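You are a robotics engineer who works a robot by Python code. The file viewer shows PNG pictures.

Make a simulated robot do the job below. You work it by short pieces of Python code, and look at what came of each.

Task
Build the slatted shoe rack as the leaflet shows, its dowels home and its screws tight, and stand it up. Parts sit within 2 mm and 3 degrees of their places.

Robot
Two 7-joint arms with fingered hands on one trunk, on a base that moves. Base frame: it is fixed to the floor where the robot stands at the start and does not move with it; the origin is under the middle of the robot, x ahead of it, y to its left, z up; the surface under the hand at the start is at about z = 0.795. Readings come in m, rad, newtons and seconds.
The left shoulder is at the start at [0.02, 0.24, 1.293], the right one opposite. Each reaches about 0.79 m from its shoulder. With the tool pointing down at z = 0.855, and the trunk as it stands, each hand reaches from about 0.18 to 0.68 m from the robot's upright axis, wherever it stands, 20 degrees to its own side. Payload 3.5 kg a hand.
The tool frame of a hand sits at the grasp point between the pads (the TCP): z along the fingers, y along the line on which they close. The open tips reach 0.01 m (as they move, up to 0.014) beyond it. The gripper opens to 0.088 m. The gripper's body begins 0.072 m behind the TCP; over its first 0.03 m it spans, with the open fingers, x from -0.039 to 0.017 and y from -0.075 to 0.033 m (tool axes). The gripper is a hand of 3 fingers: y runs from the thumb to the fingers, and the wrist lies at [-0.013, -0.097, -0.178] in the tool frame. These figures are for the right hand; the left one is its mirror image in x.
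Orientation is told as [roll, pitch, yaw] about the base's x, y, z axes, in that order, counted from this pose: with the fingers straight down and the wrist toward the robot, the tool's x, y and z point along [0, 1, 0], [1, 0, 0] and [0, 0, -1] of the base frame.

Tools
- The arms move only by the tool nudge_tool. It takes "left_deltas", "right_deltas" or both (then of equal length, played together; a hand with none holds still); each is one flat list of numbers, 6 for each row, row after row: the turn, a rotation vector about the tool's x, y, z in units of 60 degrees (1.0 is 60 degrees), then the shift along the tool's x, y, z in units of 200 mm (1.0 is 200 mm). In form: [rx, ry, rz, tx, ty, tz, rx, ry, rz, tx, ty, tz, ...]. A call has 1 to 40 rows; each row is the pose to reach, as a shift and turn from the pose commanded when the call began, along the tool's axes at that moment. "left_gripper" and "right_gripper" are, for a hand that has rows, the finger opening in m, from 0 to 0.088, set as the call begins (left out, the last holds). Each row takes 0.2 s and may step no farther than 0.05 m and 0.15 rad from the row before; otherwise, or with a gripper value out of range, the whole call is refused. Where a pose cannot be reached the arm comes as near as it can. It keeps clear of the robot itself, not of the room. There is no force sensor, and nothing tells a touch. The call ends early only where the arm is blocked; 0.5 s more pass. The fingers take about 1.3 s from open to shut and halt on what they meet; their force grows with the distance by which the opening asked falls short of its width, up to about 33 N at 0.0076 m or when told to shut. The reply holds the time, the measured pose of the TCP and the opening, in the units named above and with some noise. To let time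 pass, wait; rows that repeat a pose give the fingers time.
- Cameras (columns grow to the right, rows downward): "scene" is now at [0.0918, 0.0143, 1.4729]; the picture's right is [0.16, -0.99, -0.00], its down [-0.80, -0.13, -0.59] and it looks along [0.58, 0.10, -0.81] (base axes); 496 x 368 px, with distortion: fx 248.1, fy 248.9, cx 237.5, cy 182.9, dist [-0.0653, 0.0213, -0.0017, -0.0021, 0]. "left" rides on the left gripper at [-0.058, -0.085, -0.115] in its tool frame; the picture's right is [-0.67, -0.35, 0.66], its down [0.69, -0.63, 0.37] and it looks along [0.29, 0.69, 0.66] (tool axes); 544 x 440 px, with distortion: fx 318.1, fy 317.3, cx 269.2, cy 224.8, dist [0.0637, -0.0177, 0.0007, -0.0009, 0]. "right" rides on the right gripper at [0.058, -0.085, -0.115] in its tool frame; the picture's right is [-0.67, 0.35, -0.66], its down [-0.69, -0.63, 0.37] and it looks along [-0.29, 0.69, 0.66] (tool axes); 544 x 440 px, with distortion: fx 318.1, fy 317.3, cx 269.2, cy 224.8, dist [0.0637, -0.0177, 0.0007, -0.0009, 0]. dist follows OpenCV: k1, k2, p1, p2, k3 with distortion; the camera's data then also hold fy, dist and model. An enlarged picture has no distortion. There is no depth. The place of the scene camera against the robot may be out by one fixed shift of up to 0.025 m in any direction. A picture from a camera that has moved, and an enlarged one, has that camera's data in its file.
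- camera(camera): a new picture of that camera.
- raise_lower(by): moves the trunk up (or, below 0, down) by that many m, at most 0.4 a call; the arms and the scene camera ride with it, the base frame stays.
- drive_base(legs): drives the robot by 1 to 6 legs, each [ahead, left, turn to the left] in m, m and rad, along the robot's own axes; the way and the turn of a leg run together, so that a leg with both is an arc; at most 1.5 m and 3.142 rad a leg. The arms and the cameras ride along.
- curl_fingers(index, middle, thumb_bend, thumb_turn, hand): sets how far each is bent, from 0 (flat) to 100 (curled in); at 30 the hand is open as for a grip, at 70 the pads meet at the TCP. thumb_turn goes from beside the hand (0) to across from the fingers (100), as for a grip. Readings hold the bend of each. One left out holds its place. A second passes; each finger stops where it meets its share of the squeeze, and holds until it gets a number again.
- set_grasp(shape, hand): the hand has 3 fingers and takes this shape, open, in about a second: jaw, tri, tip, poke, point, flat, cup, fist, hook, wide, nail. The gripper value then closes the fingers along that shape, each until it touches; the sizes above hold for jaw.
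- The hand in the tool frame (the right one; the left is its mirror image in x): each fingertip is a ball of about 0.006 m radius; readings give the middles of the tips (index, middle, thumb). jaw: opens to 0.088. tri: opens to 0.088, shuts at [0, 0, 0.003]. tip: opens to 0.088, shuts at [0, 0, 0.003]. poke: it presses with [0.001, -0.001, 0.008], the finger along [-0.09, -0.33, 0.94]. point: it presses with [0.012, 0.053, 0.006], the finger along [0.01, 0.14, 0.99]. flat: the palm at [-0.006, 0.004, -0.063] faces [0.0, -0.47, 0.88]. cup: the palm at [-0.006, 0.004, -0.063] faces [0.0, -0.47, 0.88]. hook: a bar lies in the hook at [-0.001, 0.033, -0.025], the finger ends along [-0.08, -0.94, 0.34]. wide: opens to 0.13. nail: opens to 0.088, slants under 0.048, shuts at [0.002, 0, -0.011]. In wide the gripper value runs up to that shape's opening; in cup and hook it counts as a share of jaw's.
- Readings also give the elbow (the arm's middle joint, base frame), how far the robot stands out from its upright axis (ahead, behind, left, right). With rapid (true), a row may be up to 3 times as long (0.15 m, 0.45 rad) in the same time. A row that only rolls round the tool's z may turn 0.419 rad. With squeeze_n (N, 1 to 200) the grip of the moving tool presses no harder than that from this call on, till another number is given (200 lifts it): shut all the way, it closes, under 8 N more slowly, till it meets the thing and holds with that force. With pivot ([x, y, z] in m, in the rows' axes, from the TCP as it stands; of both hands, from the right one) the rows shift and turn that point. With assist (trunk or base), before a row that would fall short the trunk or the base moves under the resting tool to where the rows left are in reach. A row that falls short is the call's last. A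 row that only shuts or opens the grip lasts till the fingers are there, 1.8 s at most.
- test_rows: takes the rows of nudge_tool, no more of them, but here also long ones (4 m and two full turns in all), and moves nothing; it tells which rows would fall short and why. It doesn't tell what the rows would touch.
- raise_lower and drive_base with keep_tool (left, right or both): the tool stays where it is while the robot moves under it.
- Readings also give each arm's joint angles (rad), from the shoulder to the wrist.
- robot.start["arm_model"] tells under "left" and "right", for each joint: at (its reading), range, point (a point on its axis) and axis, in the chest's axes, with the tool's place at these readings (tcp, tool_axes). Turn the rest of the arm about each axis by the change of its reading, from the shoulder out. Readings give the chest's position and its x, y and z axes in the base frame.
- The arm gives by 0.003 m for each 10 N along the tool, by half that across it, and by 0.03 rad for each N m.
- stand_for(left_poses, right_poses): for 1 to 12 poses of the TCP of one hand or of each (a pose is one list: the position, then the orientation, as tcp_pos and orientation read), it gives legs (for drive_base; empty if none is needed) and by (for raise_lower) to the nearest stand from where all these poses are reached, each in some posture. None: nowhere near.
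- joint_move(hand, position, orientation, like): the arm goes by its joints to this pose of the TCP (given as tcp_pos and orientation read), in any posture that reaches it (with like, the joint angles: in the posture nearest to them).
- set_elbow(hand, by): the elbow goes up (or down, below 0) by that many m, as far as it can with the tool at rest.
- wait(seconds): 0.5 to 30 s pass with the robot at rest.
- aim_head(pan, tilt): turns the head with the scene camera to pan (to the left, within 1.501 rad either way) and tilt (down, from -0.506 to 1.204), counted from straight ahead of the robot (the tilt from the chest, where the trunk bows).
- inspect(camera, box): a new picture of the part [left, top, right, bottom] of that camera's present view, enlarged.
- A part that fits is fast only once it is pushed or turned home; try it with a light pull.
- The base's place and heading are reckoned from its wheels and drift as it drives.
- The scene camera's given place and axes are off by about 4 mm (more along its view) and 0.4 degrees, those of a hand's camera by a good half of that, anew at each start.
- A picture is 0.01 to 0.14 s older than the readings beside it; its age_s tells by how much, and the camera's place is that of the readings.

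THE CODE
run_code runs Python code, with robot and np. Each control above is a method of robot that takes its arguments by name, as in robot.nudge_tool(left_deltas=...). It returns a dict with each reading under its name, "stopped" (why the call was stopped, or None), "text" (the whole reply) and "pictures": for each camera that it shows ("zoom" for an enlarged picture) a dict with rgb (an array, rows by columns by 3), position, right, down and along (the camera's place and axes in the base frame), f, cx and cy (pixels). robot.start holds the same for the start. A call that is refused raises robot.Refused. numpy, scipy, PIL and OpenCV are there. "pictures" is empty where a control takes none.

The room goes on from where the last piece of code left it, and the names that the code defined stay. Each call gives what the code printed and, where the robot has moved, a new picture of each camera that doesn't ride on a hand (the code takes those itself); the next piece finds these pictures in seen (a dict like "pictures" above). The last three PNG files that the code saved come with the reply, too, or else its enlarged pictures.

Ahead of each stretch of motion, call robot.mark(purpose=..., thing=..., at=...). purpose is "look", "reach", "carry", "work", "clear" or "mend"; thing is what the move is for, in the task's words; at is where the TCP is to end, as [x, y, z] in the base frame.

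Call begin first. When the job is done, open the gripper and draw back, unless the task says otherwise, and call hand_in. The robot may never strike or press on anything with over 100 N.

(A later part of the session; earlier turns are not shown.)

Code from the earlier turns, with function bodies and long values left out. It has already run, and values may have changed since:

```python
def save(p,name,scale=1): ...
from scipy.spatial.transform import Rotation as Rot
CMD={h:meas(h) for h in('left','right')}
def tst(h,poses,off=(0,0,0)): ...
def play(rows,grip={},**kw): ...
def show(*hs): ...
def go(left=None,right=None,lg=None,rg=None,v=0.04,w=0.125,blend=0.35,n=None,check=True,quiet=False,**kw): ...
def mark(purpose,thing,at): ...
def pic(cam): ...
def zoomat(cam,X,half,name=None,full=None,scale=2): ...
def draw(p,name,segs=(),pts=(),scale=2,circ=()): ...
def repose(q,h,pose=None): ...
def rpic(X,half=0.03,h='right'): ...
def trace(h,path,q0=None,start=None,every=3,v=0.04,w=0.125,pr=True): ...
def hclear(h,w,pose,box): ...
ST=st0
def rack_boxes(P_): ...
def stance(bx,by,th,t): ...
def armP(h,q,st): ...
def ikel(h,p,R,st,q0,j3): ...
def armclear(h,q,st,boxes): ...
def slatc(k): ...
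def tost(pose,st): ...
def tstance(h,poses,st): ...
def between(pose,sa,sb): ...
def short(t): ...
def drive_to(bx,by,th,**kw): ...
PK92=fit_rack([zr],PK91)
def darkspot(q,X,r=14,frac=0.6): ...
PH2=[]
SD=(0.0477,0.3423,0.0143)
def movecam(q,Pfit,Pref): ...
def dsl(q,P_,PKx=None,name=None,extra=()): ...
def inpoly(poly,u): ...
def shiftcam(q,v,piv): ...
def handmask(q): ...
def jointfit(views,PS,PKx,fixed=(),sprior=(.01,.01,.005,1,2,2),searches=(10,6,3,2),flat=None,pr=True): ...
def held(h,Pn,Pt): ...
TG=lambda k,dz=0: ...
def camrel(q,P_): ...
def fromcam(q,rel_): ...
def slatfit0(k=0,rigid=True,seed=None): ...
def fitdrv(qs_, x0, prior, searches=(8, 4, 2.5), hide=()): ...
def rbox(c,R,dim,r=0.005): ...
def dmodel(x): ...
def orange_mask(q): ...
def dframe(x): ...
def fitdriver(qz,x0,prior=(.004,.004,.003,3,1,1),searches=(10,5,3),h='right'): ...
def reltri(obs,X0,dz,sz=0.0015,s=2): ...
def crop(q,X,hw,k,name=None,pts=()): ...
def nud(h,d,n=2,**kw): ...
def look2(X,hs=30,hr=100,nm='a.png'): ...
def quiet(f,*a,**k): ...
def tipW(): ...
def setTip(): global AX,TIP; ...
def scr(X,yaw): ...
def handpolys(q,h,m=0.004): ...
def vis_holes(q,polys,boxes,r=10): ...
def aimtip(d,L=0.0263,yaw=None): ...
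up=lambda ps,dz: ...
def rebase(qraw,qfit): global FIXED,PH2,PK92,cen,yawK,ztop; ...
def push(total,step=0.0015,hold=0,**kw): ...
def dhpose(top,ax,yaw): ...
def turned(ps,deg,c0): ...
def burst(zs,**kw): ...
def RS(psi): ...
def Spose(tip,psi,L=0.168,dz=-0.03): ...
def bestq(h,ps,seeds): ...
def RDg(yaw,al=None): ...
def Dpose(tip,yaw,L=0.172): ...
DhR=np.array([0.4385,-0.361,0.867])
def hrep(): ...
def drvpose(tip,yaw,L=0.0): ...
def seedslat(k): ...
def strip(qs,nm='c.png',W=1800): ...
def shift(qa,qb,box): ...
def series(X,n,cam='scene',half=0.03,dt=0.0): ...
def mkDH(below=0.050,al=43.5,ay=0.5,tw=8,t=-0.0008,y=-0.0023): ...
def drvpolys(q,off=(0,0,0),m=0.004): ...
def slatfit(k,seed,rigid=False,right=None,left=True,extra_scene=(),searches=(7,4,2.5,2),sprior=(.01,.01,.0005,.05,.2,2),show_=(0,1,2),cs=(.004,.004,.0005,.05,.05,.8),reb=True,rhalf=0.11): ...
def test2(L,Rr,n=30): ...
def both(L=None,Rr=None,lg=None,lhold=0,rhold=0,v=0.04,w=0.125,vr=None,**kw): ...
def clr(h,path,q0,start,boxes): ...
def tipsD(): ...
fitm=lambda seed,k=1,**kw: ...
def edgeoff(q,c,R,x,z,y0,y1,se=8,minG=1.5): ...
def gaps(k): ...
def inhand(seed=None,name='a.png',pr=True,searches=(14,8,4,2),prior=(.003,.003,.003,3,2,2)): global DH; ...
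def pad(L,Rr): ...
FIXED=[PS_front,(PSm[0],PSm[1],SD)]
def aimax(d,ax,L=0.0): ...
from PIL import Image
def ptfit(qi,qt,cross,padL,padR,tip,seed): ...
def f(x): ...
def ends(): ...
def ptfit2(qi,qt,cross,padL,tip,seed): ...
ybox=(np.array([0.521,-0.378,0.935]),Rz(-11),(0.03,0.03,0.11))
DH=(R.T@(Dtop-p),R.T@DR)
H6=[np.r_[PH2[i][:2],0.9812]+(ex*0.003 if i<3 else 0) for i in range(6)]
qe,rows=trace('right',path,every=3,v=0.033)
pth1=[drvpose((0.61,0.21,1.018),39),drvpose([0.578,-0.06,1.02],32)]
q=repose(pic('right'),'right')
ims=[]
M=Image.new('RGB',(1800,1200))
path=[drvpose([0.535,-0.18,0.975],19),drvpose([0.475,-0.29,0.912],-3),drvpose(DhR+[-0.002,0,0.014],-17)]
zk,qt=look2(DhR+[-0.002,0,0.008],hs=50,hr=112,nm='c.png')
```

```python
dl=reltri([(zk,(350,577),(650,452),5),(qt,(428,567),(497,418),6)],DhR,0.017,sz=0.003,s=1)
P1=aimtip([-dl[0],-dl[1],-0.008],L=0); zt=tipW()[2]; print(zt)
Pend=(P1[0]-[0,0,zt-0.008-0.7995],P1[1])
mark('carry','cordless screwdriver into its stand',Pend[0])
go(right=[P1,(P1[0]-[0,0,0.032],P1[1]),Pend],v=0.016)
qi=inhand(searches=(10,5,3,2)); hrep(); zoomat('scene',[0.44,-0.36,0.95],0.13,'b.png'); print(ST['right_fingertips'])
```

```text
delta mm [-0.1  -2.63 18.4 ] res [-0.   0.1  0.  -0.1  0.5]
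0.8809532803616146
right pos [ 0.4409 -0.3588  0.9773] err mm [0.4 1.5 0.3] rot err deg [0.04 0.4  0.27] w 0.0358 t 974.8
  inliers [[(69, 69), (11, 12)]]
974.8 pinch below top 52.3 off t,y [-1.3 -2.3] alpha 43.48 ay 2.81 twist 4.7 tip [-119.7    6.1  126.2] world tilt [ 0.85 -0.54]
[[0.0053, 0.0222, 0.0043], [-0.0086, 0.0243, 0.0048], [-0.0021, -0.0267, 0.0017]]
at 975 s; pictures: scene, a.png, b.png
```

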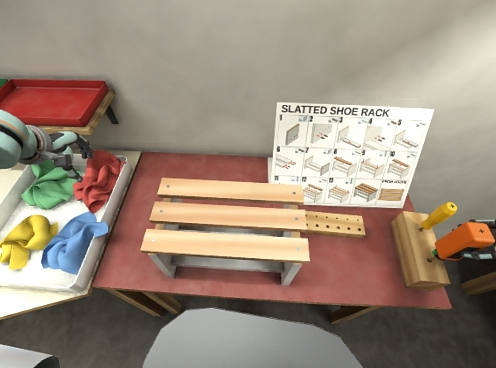

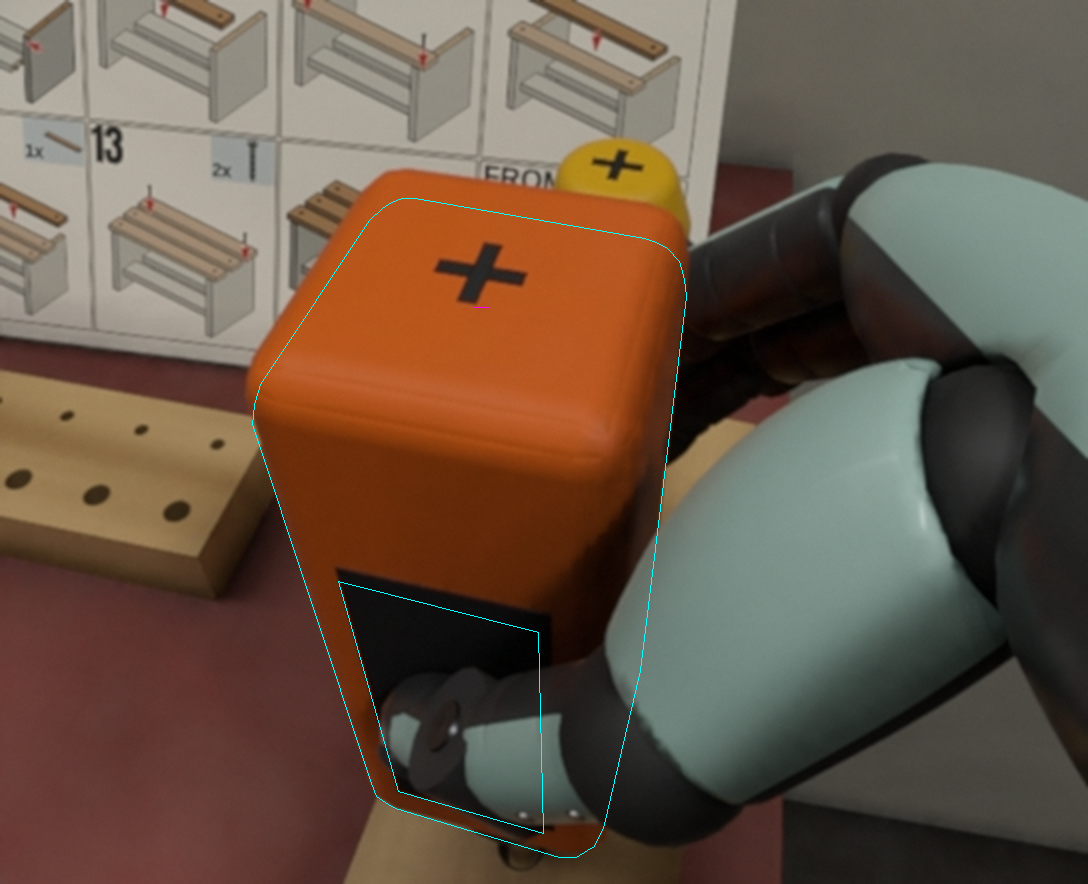

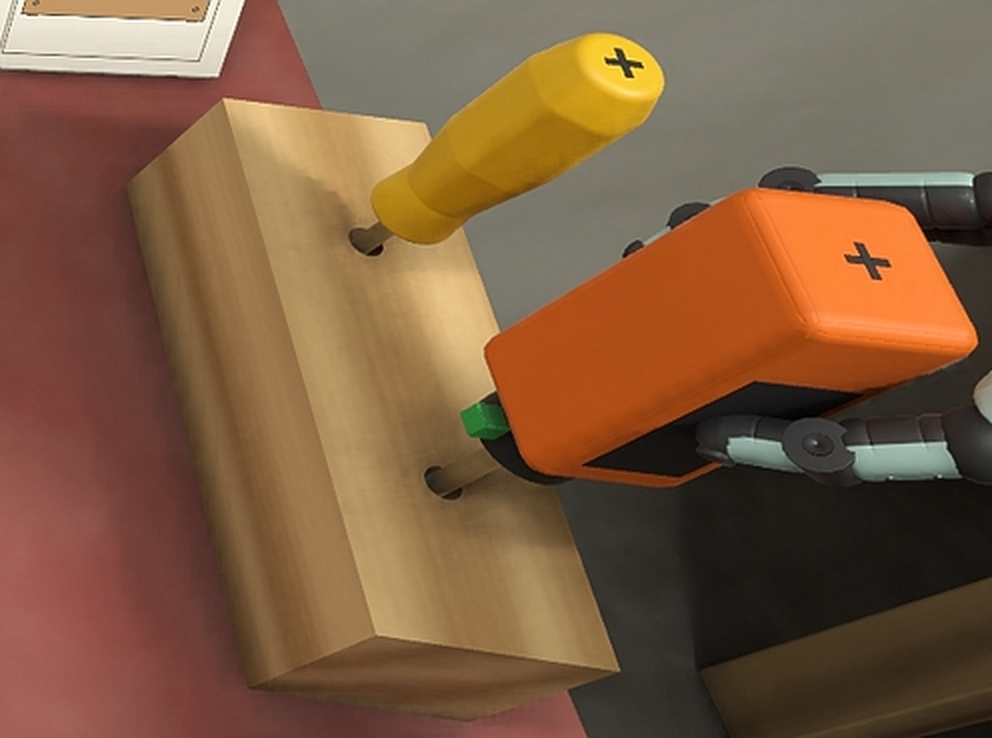

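```python
qi=inhand(seed=mkDH(0.057,44,1.5,7,t=-0.002),searches=(16,10,6,3,2)); hrep(); print(tipW())
```

```text
inliers [[(137, 137), (38, 38)]]
974.8 pinch below top 58.0 off t,y [-2.2 -3.4] alpha 43.77 ay 2.59 twist 6.7 tip [-117.1    4.1  121. ] world tilt [ 0.56 -0.75]
[ 0.4386 -0.3623  0.8086]
at 975 s; pictures: a.png
```

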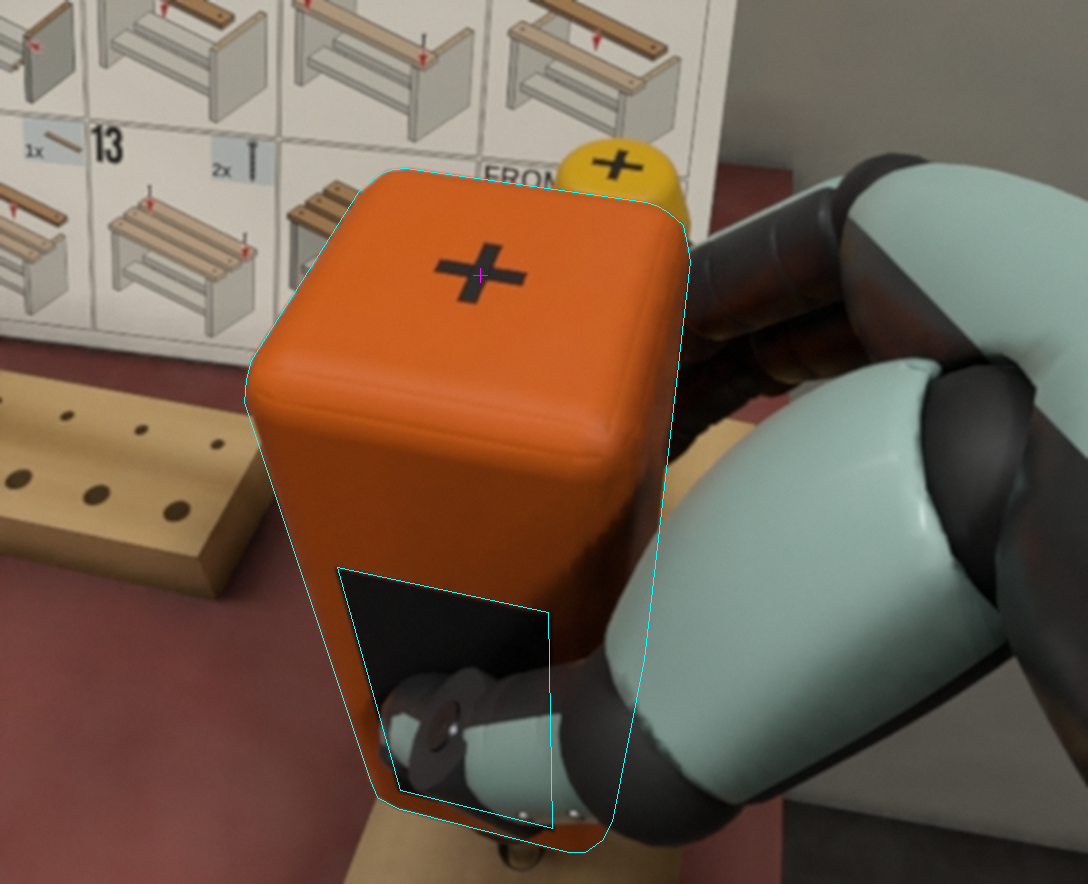

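```python
p,R=CMD['right']
go(right=[(p-[0,0,0.0088],R)],n=3)
qi=inhand(searches=(10,6,3,2)); hrep(); print(tipW()); zoomat('scene',[0.44,-0.36,0.95],0.13,'b.png')
p,R=CMD['right']; Dtop=p+R@DH[0]; DR=R@DH[1]; print(Dtop,Rot.from_matrix(DR).as_euler('ZYX',degrees=True)); dbox=(Dtop-DR[:,2]*0.0545,DR,(0.0425,0.0425,0.109))
back=[(p-R[:,2]*0.05+[0,0,0.005],R),(p-R[:,2]*0.11+[0,0,0.045],R)]
qe,rows=trace('right',back,every=1,v=0.03); print([hclear('right',0.07,ps,dbox)[0] for ps in [CMD['right']]+rows],[hclear('right',0.07,ps,ybox)[0] for ps in [CMD['right']]+rows],tst('right',rows))
```

```text
right pos [ 0.4414 -0.3595  0.9679] err mm [ 0.9  0.8 -0.3] rot err deg [0.27 0.15 0.21] w 0.0357 t 975.8
  inliers [[(133, 136), (37, 38)]]
975.8 pinch below top 58.1 off t,y [-2.3 -3.4] alpha 43.63 ay 2.53 twist 7.3 tip [-116.8    3.9  121.1] world tilt [ 0.54 -0.6 ]
[ 0.4385 -0.362   0.7999]
[ 0.4363 -0.3596  1.0233] [-9.714  -0.6368 -0.4977]
0 [ 0.439 -0.367  0.976] [-0.25  1.12  0.05  1.67  2.16 -0.9   0.17] elbow [ 0.04 -0.38  1.16] 
1 [ 0.435 -0.379  0.992] [-0.27  1.15  0.09  1.66  2.21 -0.93  0.17] elbow [ 0.04 -0.38  1.17] 
2 [ 0.431 -0.396  1.017] [-0.29  1.2   0.15  1.64  2.29 -0.99  0.18] elbow [ 0.04 -0.39  1.19] 
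3 [ 0.427 -0.41   1.044] [-0.31  1.25  0.21  1.63  2.36 -1.04  0.2 ] elbow [ 0.04 -0.39  1.2 ] 
4 [ 0.424 -0.422  1.07 ] [-0.34  1.3   0.27  1.61  2.42 -1.09  0.22] elbow [ 0.04 -0.4   1.22] 
5 [ 0.422 -0.43   1.086] [-0.35  1.33  0.31  1.6   2.46 -1.13  0.23] elbow [ 0.04 -0.4   1.23] 
6 [ 0.421 -0.433  1.093] [-0.35  1.34  0.33  1.59  2.48 -1.14  0.24] elbow [ 0.04 -0.4   1.23] 
max joint step 0.08
[9, 10, 11, 14, 30, 55, 73, 81] [16, 17, 21, 37, 62, 88, 105, 113] every row is in reach
at 976 s; pictures: scene, a.png, b.png
```

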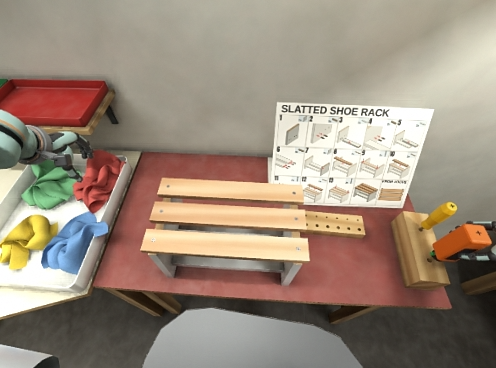

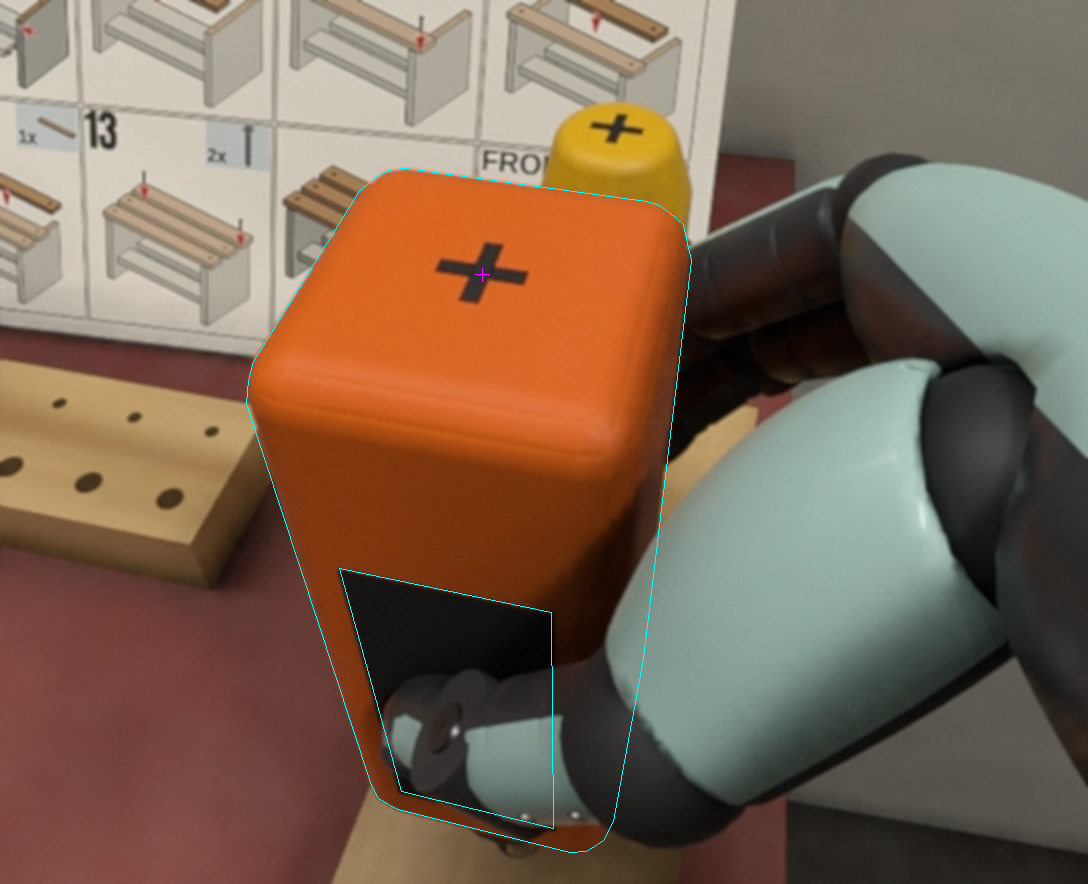

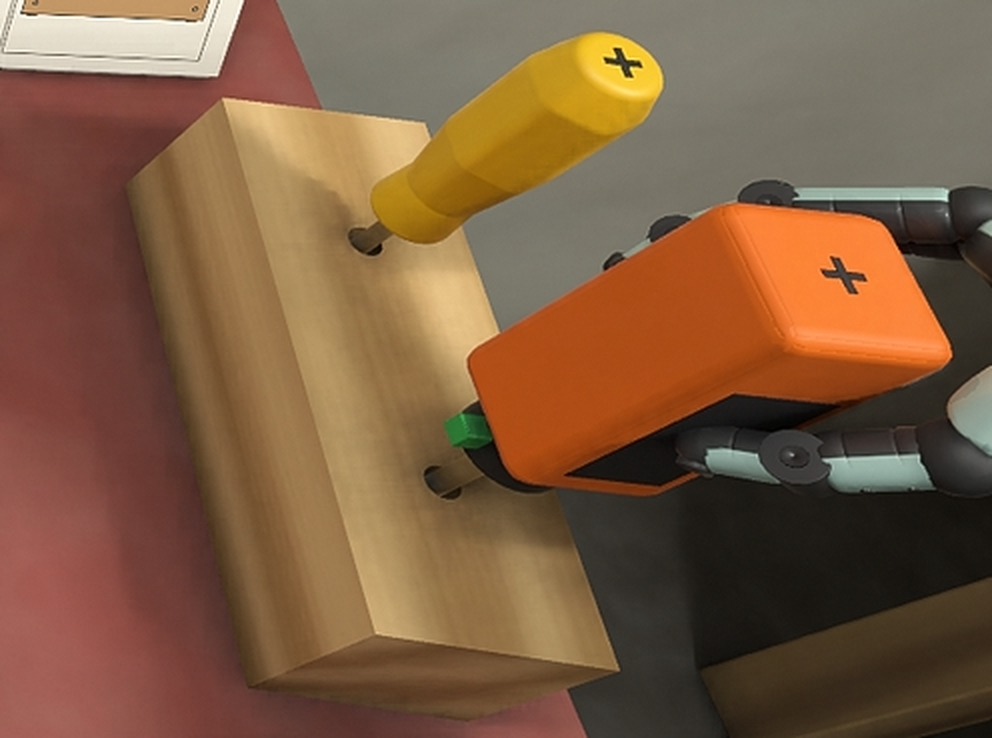

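```python
mark('clear','cordless screwdriver (let go and draw back)',rows[-1][0])
play({'right':[CMD['right']]*4+rows},{'right':0.072},squeeze_n=200); show('right')
zoomat('scene',[0.46,-0.36,0.93],0.15,'a.png')
q=zoomat('scene',[0.52,0.14,0.92],0.24,'b.png')
qr=repose(pic('right'),'right'); save(qr,'c.png',2)
```

```text
right pos [ 0.4227 -0.4329  1.0941] err mm [1.7 0.2 0.8] rot err deg [0.24 0.04 0.15] w 0.0707 t 979.5
at 979 s; pictures: scene, a.png, b.png, c.png
```

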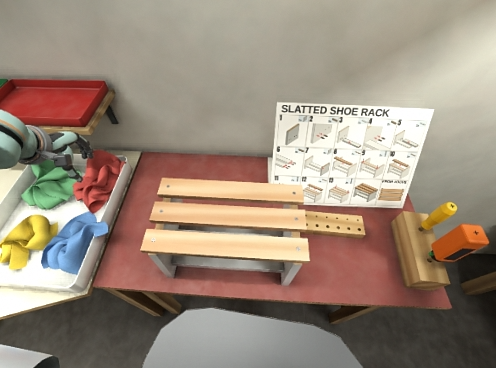

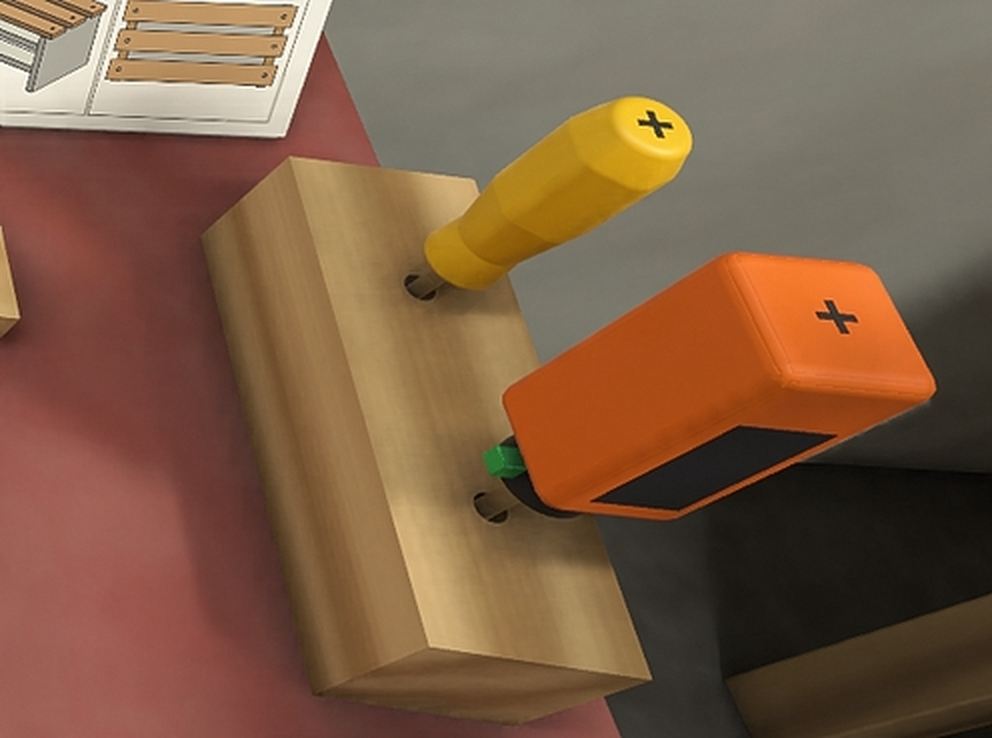

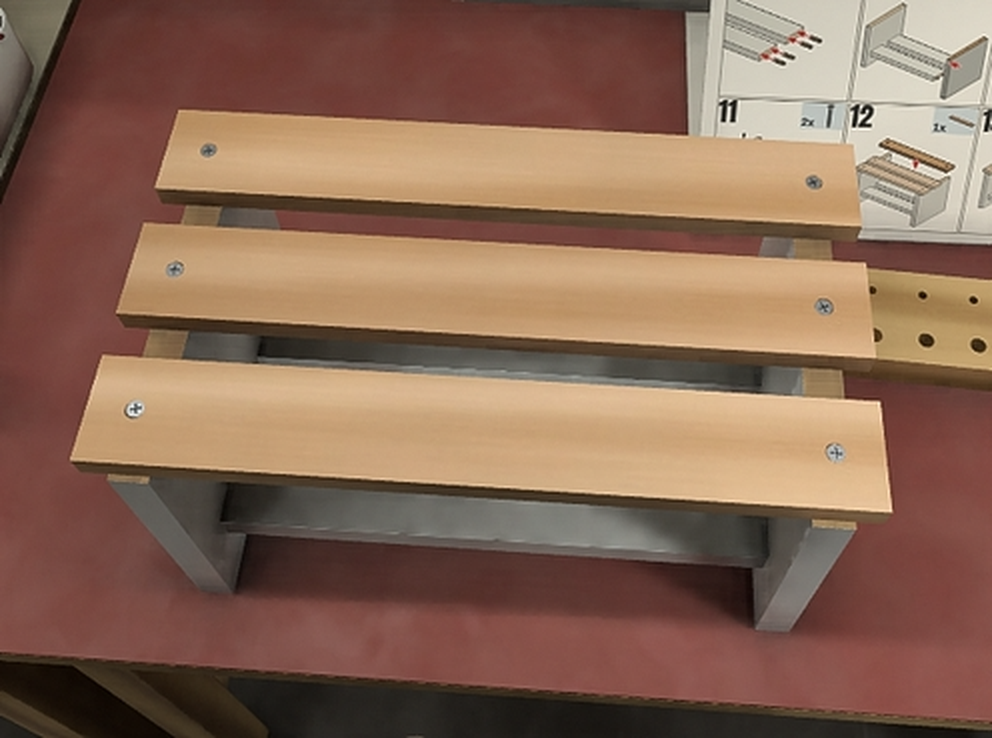

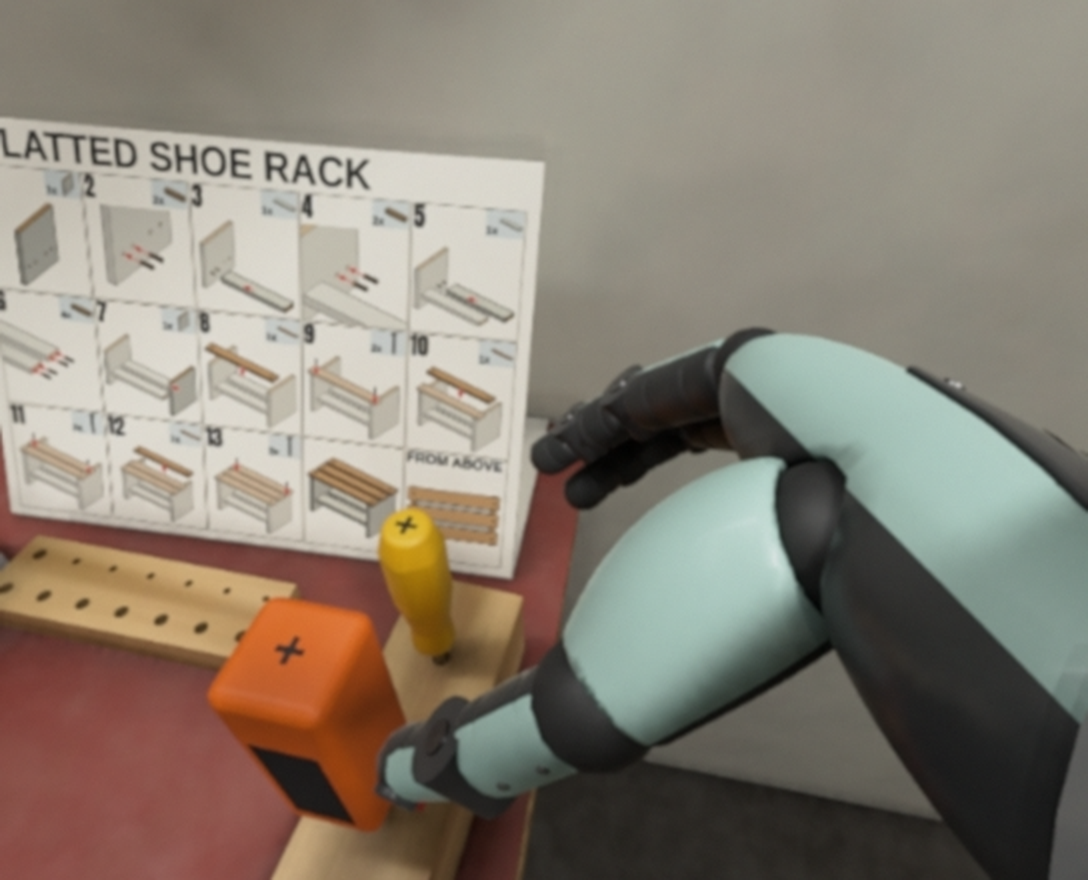

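```python
keepF=list(FIXED)
PSr,Q,qraw=slatfit(2,TG(2,0.0003),left=False,extra_scene=[(PH2[2]+[-0.04,-0.02,0],0.09,12),([0.46,0.14,0.88],0.2,7)],searches=(12,8,5,3,2),sprior=(.01,.01,.0005,.1,.3,2),cs=(.004,.004,.0005,.05,.05,.8),show_=())
ALL=keepF+[(PSr[0],PSr[1],SD)]
for k in (0,1):
    FIXED=[ALL[j] for j in range(3) if j!=k]
    P_,Q,qraw=slatfit(k,TG(k,0.0003),left=False,extra_scene=[(PH2[k]+[-0.01,-0.02,0],0.09,12),([0.46,0.14,0.88],0.2,7)],searches=(12,8,5,3,2),sprior=(.01,.01,.0005,.1,.3,2),cs=(.004,.004,.0005,.05,.05,.8),show_=())
    ALL[k]=(P_[0],P_[1],SD)
FIXED=keepF
bx=rack_boxes(PK92); ims=[]
for b in bx[2:]:
    for s in (1,-1):
        X=b[0]+b[1]@[0,0,s*b[2][2]/2]; z=zoomat('scene',X,0.055); ims.append(Image.fromarray(z['rgb']).resize((900,670),Image.BICUBIC))
M=Image.new('RGB',(1800,1340)); [M.paste(im,((i%2)*900,(i//2)*670)) for i,im in enumerate(ims)]; M.save('a.png')
s0=Image.fromarray(robot.start['pictures']['scene']['rgb']).resize((900,668),Image.BICUBIC); s1=Image.fromarray(robot.camera(camera='scene')['pictures']['scene']['rgb']).resize((900,668),Image.BICUBIC)
M=Image.new('RGB',(1800,668)); M.paste(s0,(0,0)); M.paste(s1,(900,0)); M.save('b.png')
```

```text
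inl 2059 / 2063 slat [0.5943 0.1308 0.974 ] rot [-0.02 -0.43 -0.03] {'s': [-0.87, -2.8, -0.24, 0.02, 0.05, 0.51]}
holes used [0, 0, 0, 0]
A err mm [ 0.3 -0.1  0.3] B err mm [-0.1  0.1  0.1]
inl 2276 / 2280 slat [0.4582 0.1457 0.9741] rot [-0.02 -0.36 -0.04] {'s': [-0.56, -2.54, -0.2, 0.02, 0.07, 0.49]}
holes used [0, 0, 0, 0]
A err mm [0.2 0.6 0.4] B err mm [0.2 0.5 0.2]
inl 2148 / 2152 slat [0.5265 0.138  0.974 ] rot [-0.02 -0.47 -0.06] {'s': [-0.88, -2.57, -0.25, 0.01, 0.05, 0.5]}
holes used [0, 0, 0, 0]
A err mm [0.5 0.1 0.4] B err mm [0.2 0.1 0.2]
at 979 s; pictures: a.png, b.png
```

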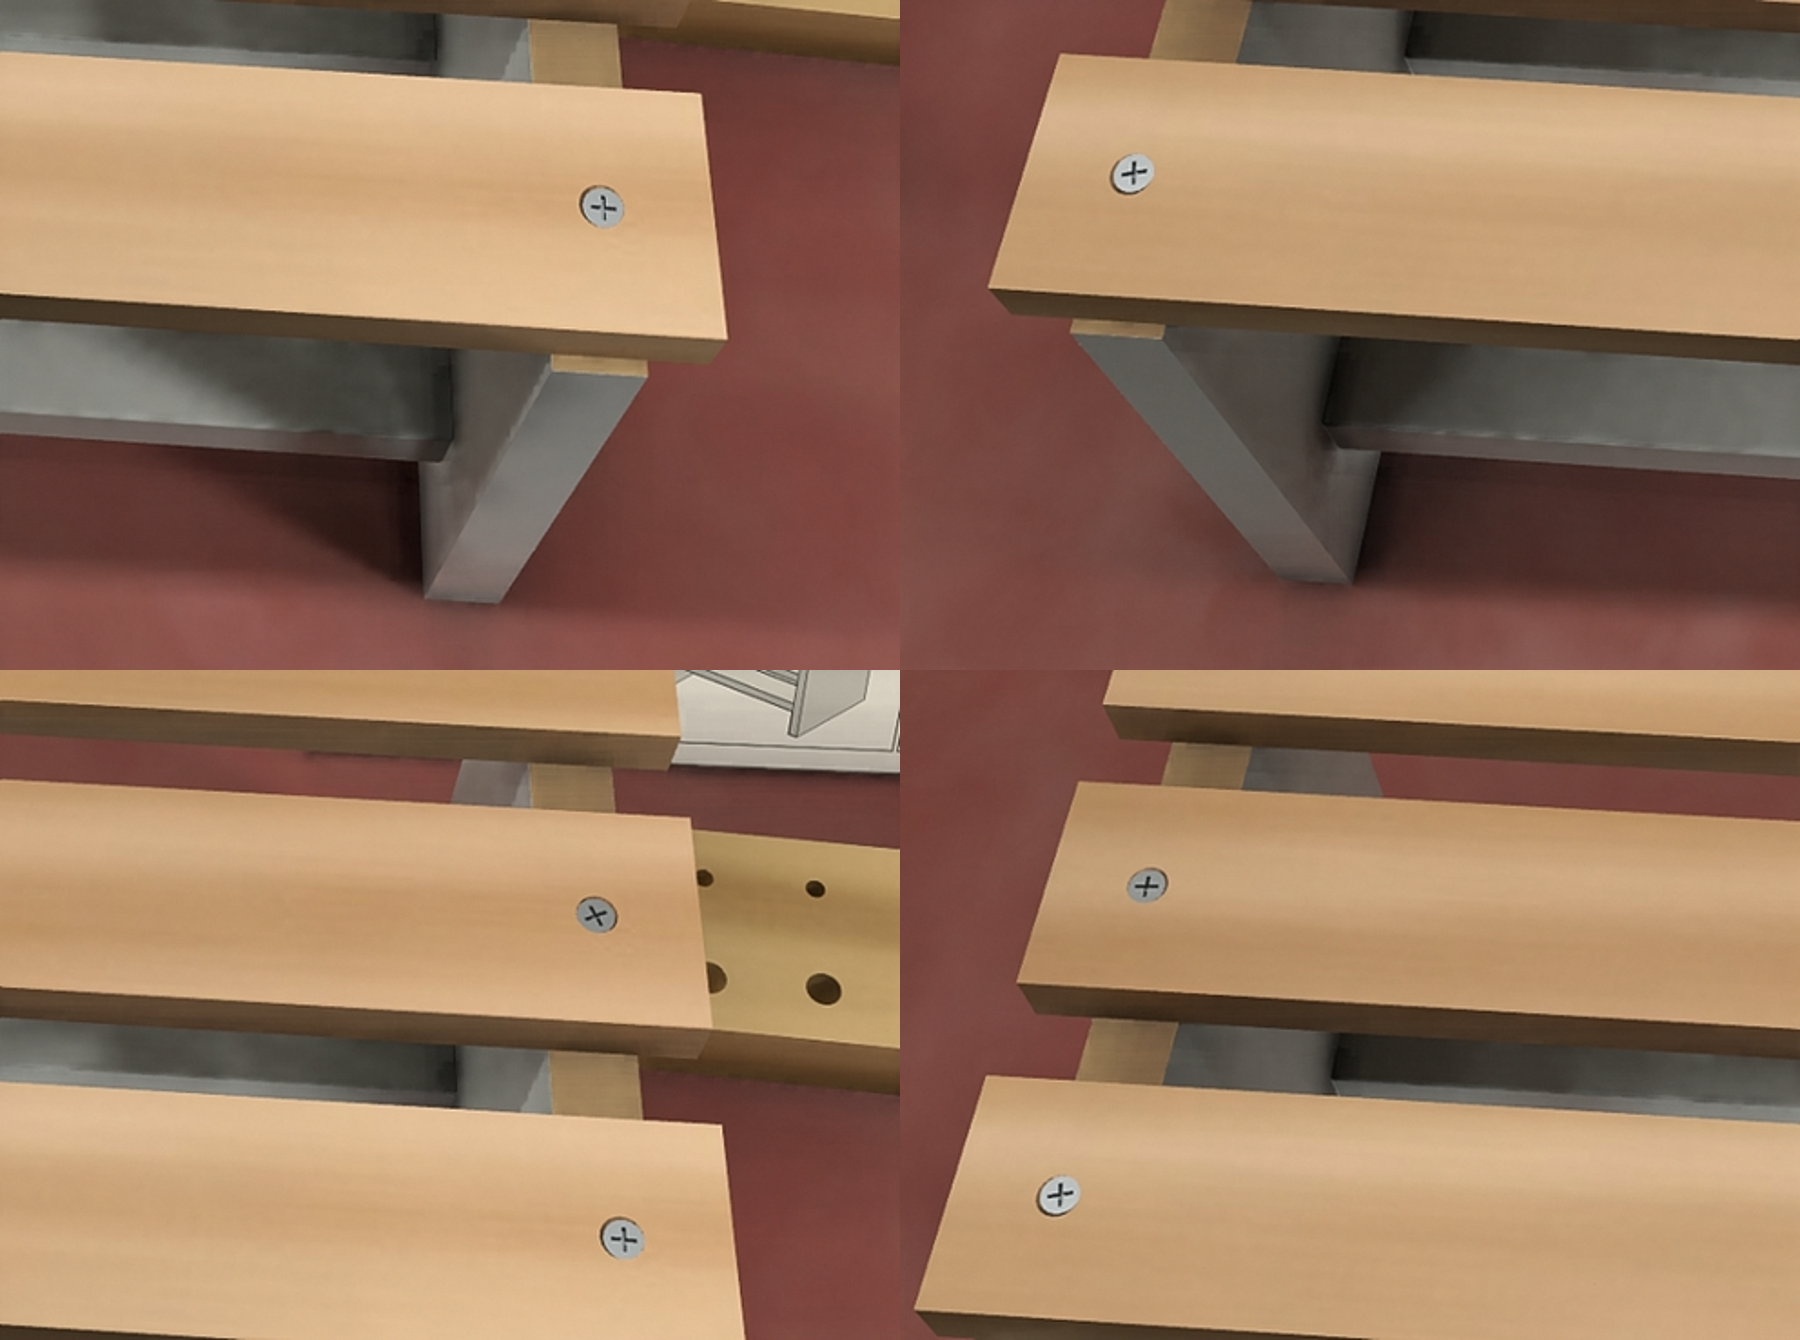

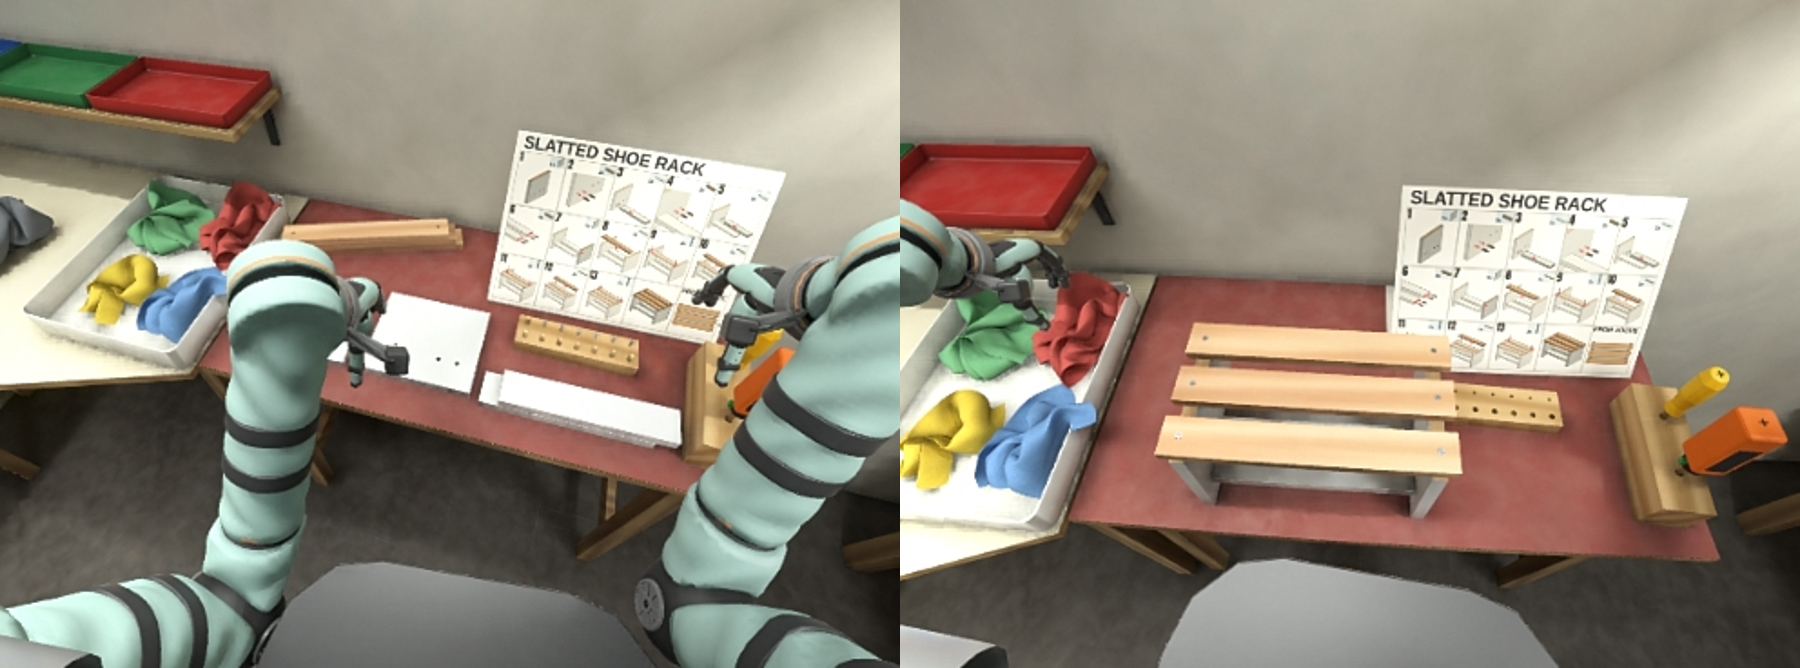

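Request:
hand_in()

```text
Handed in.
```

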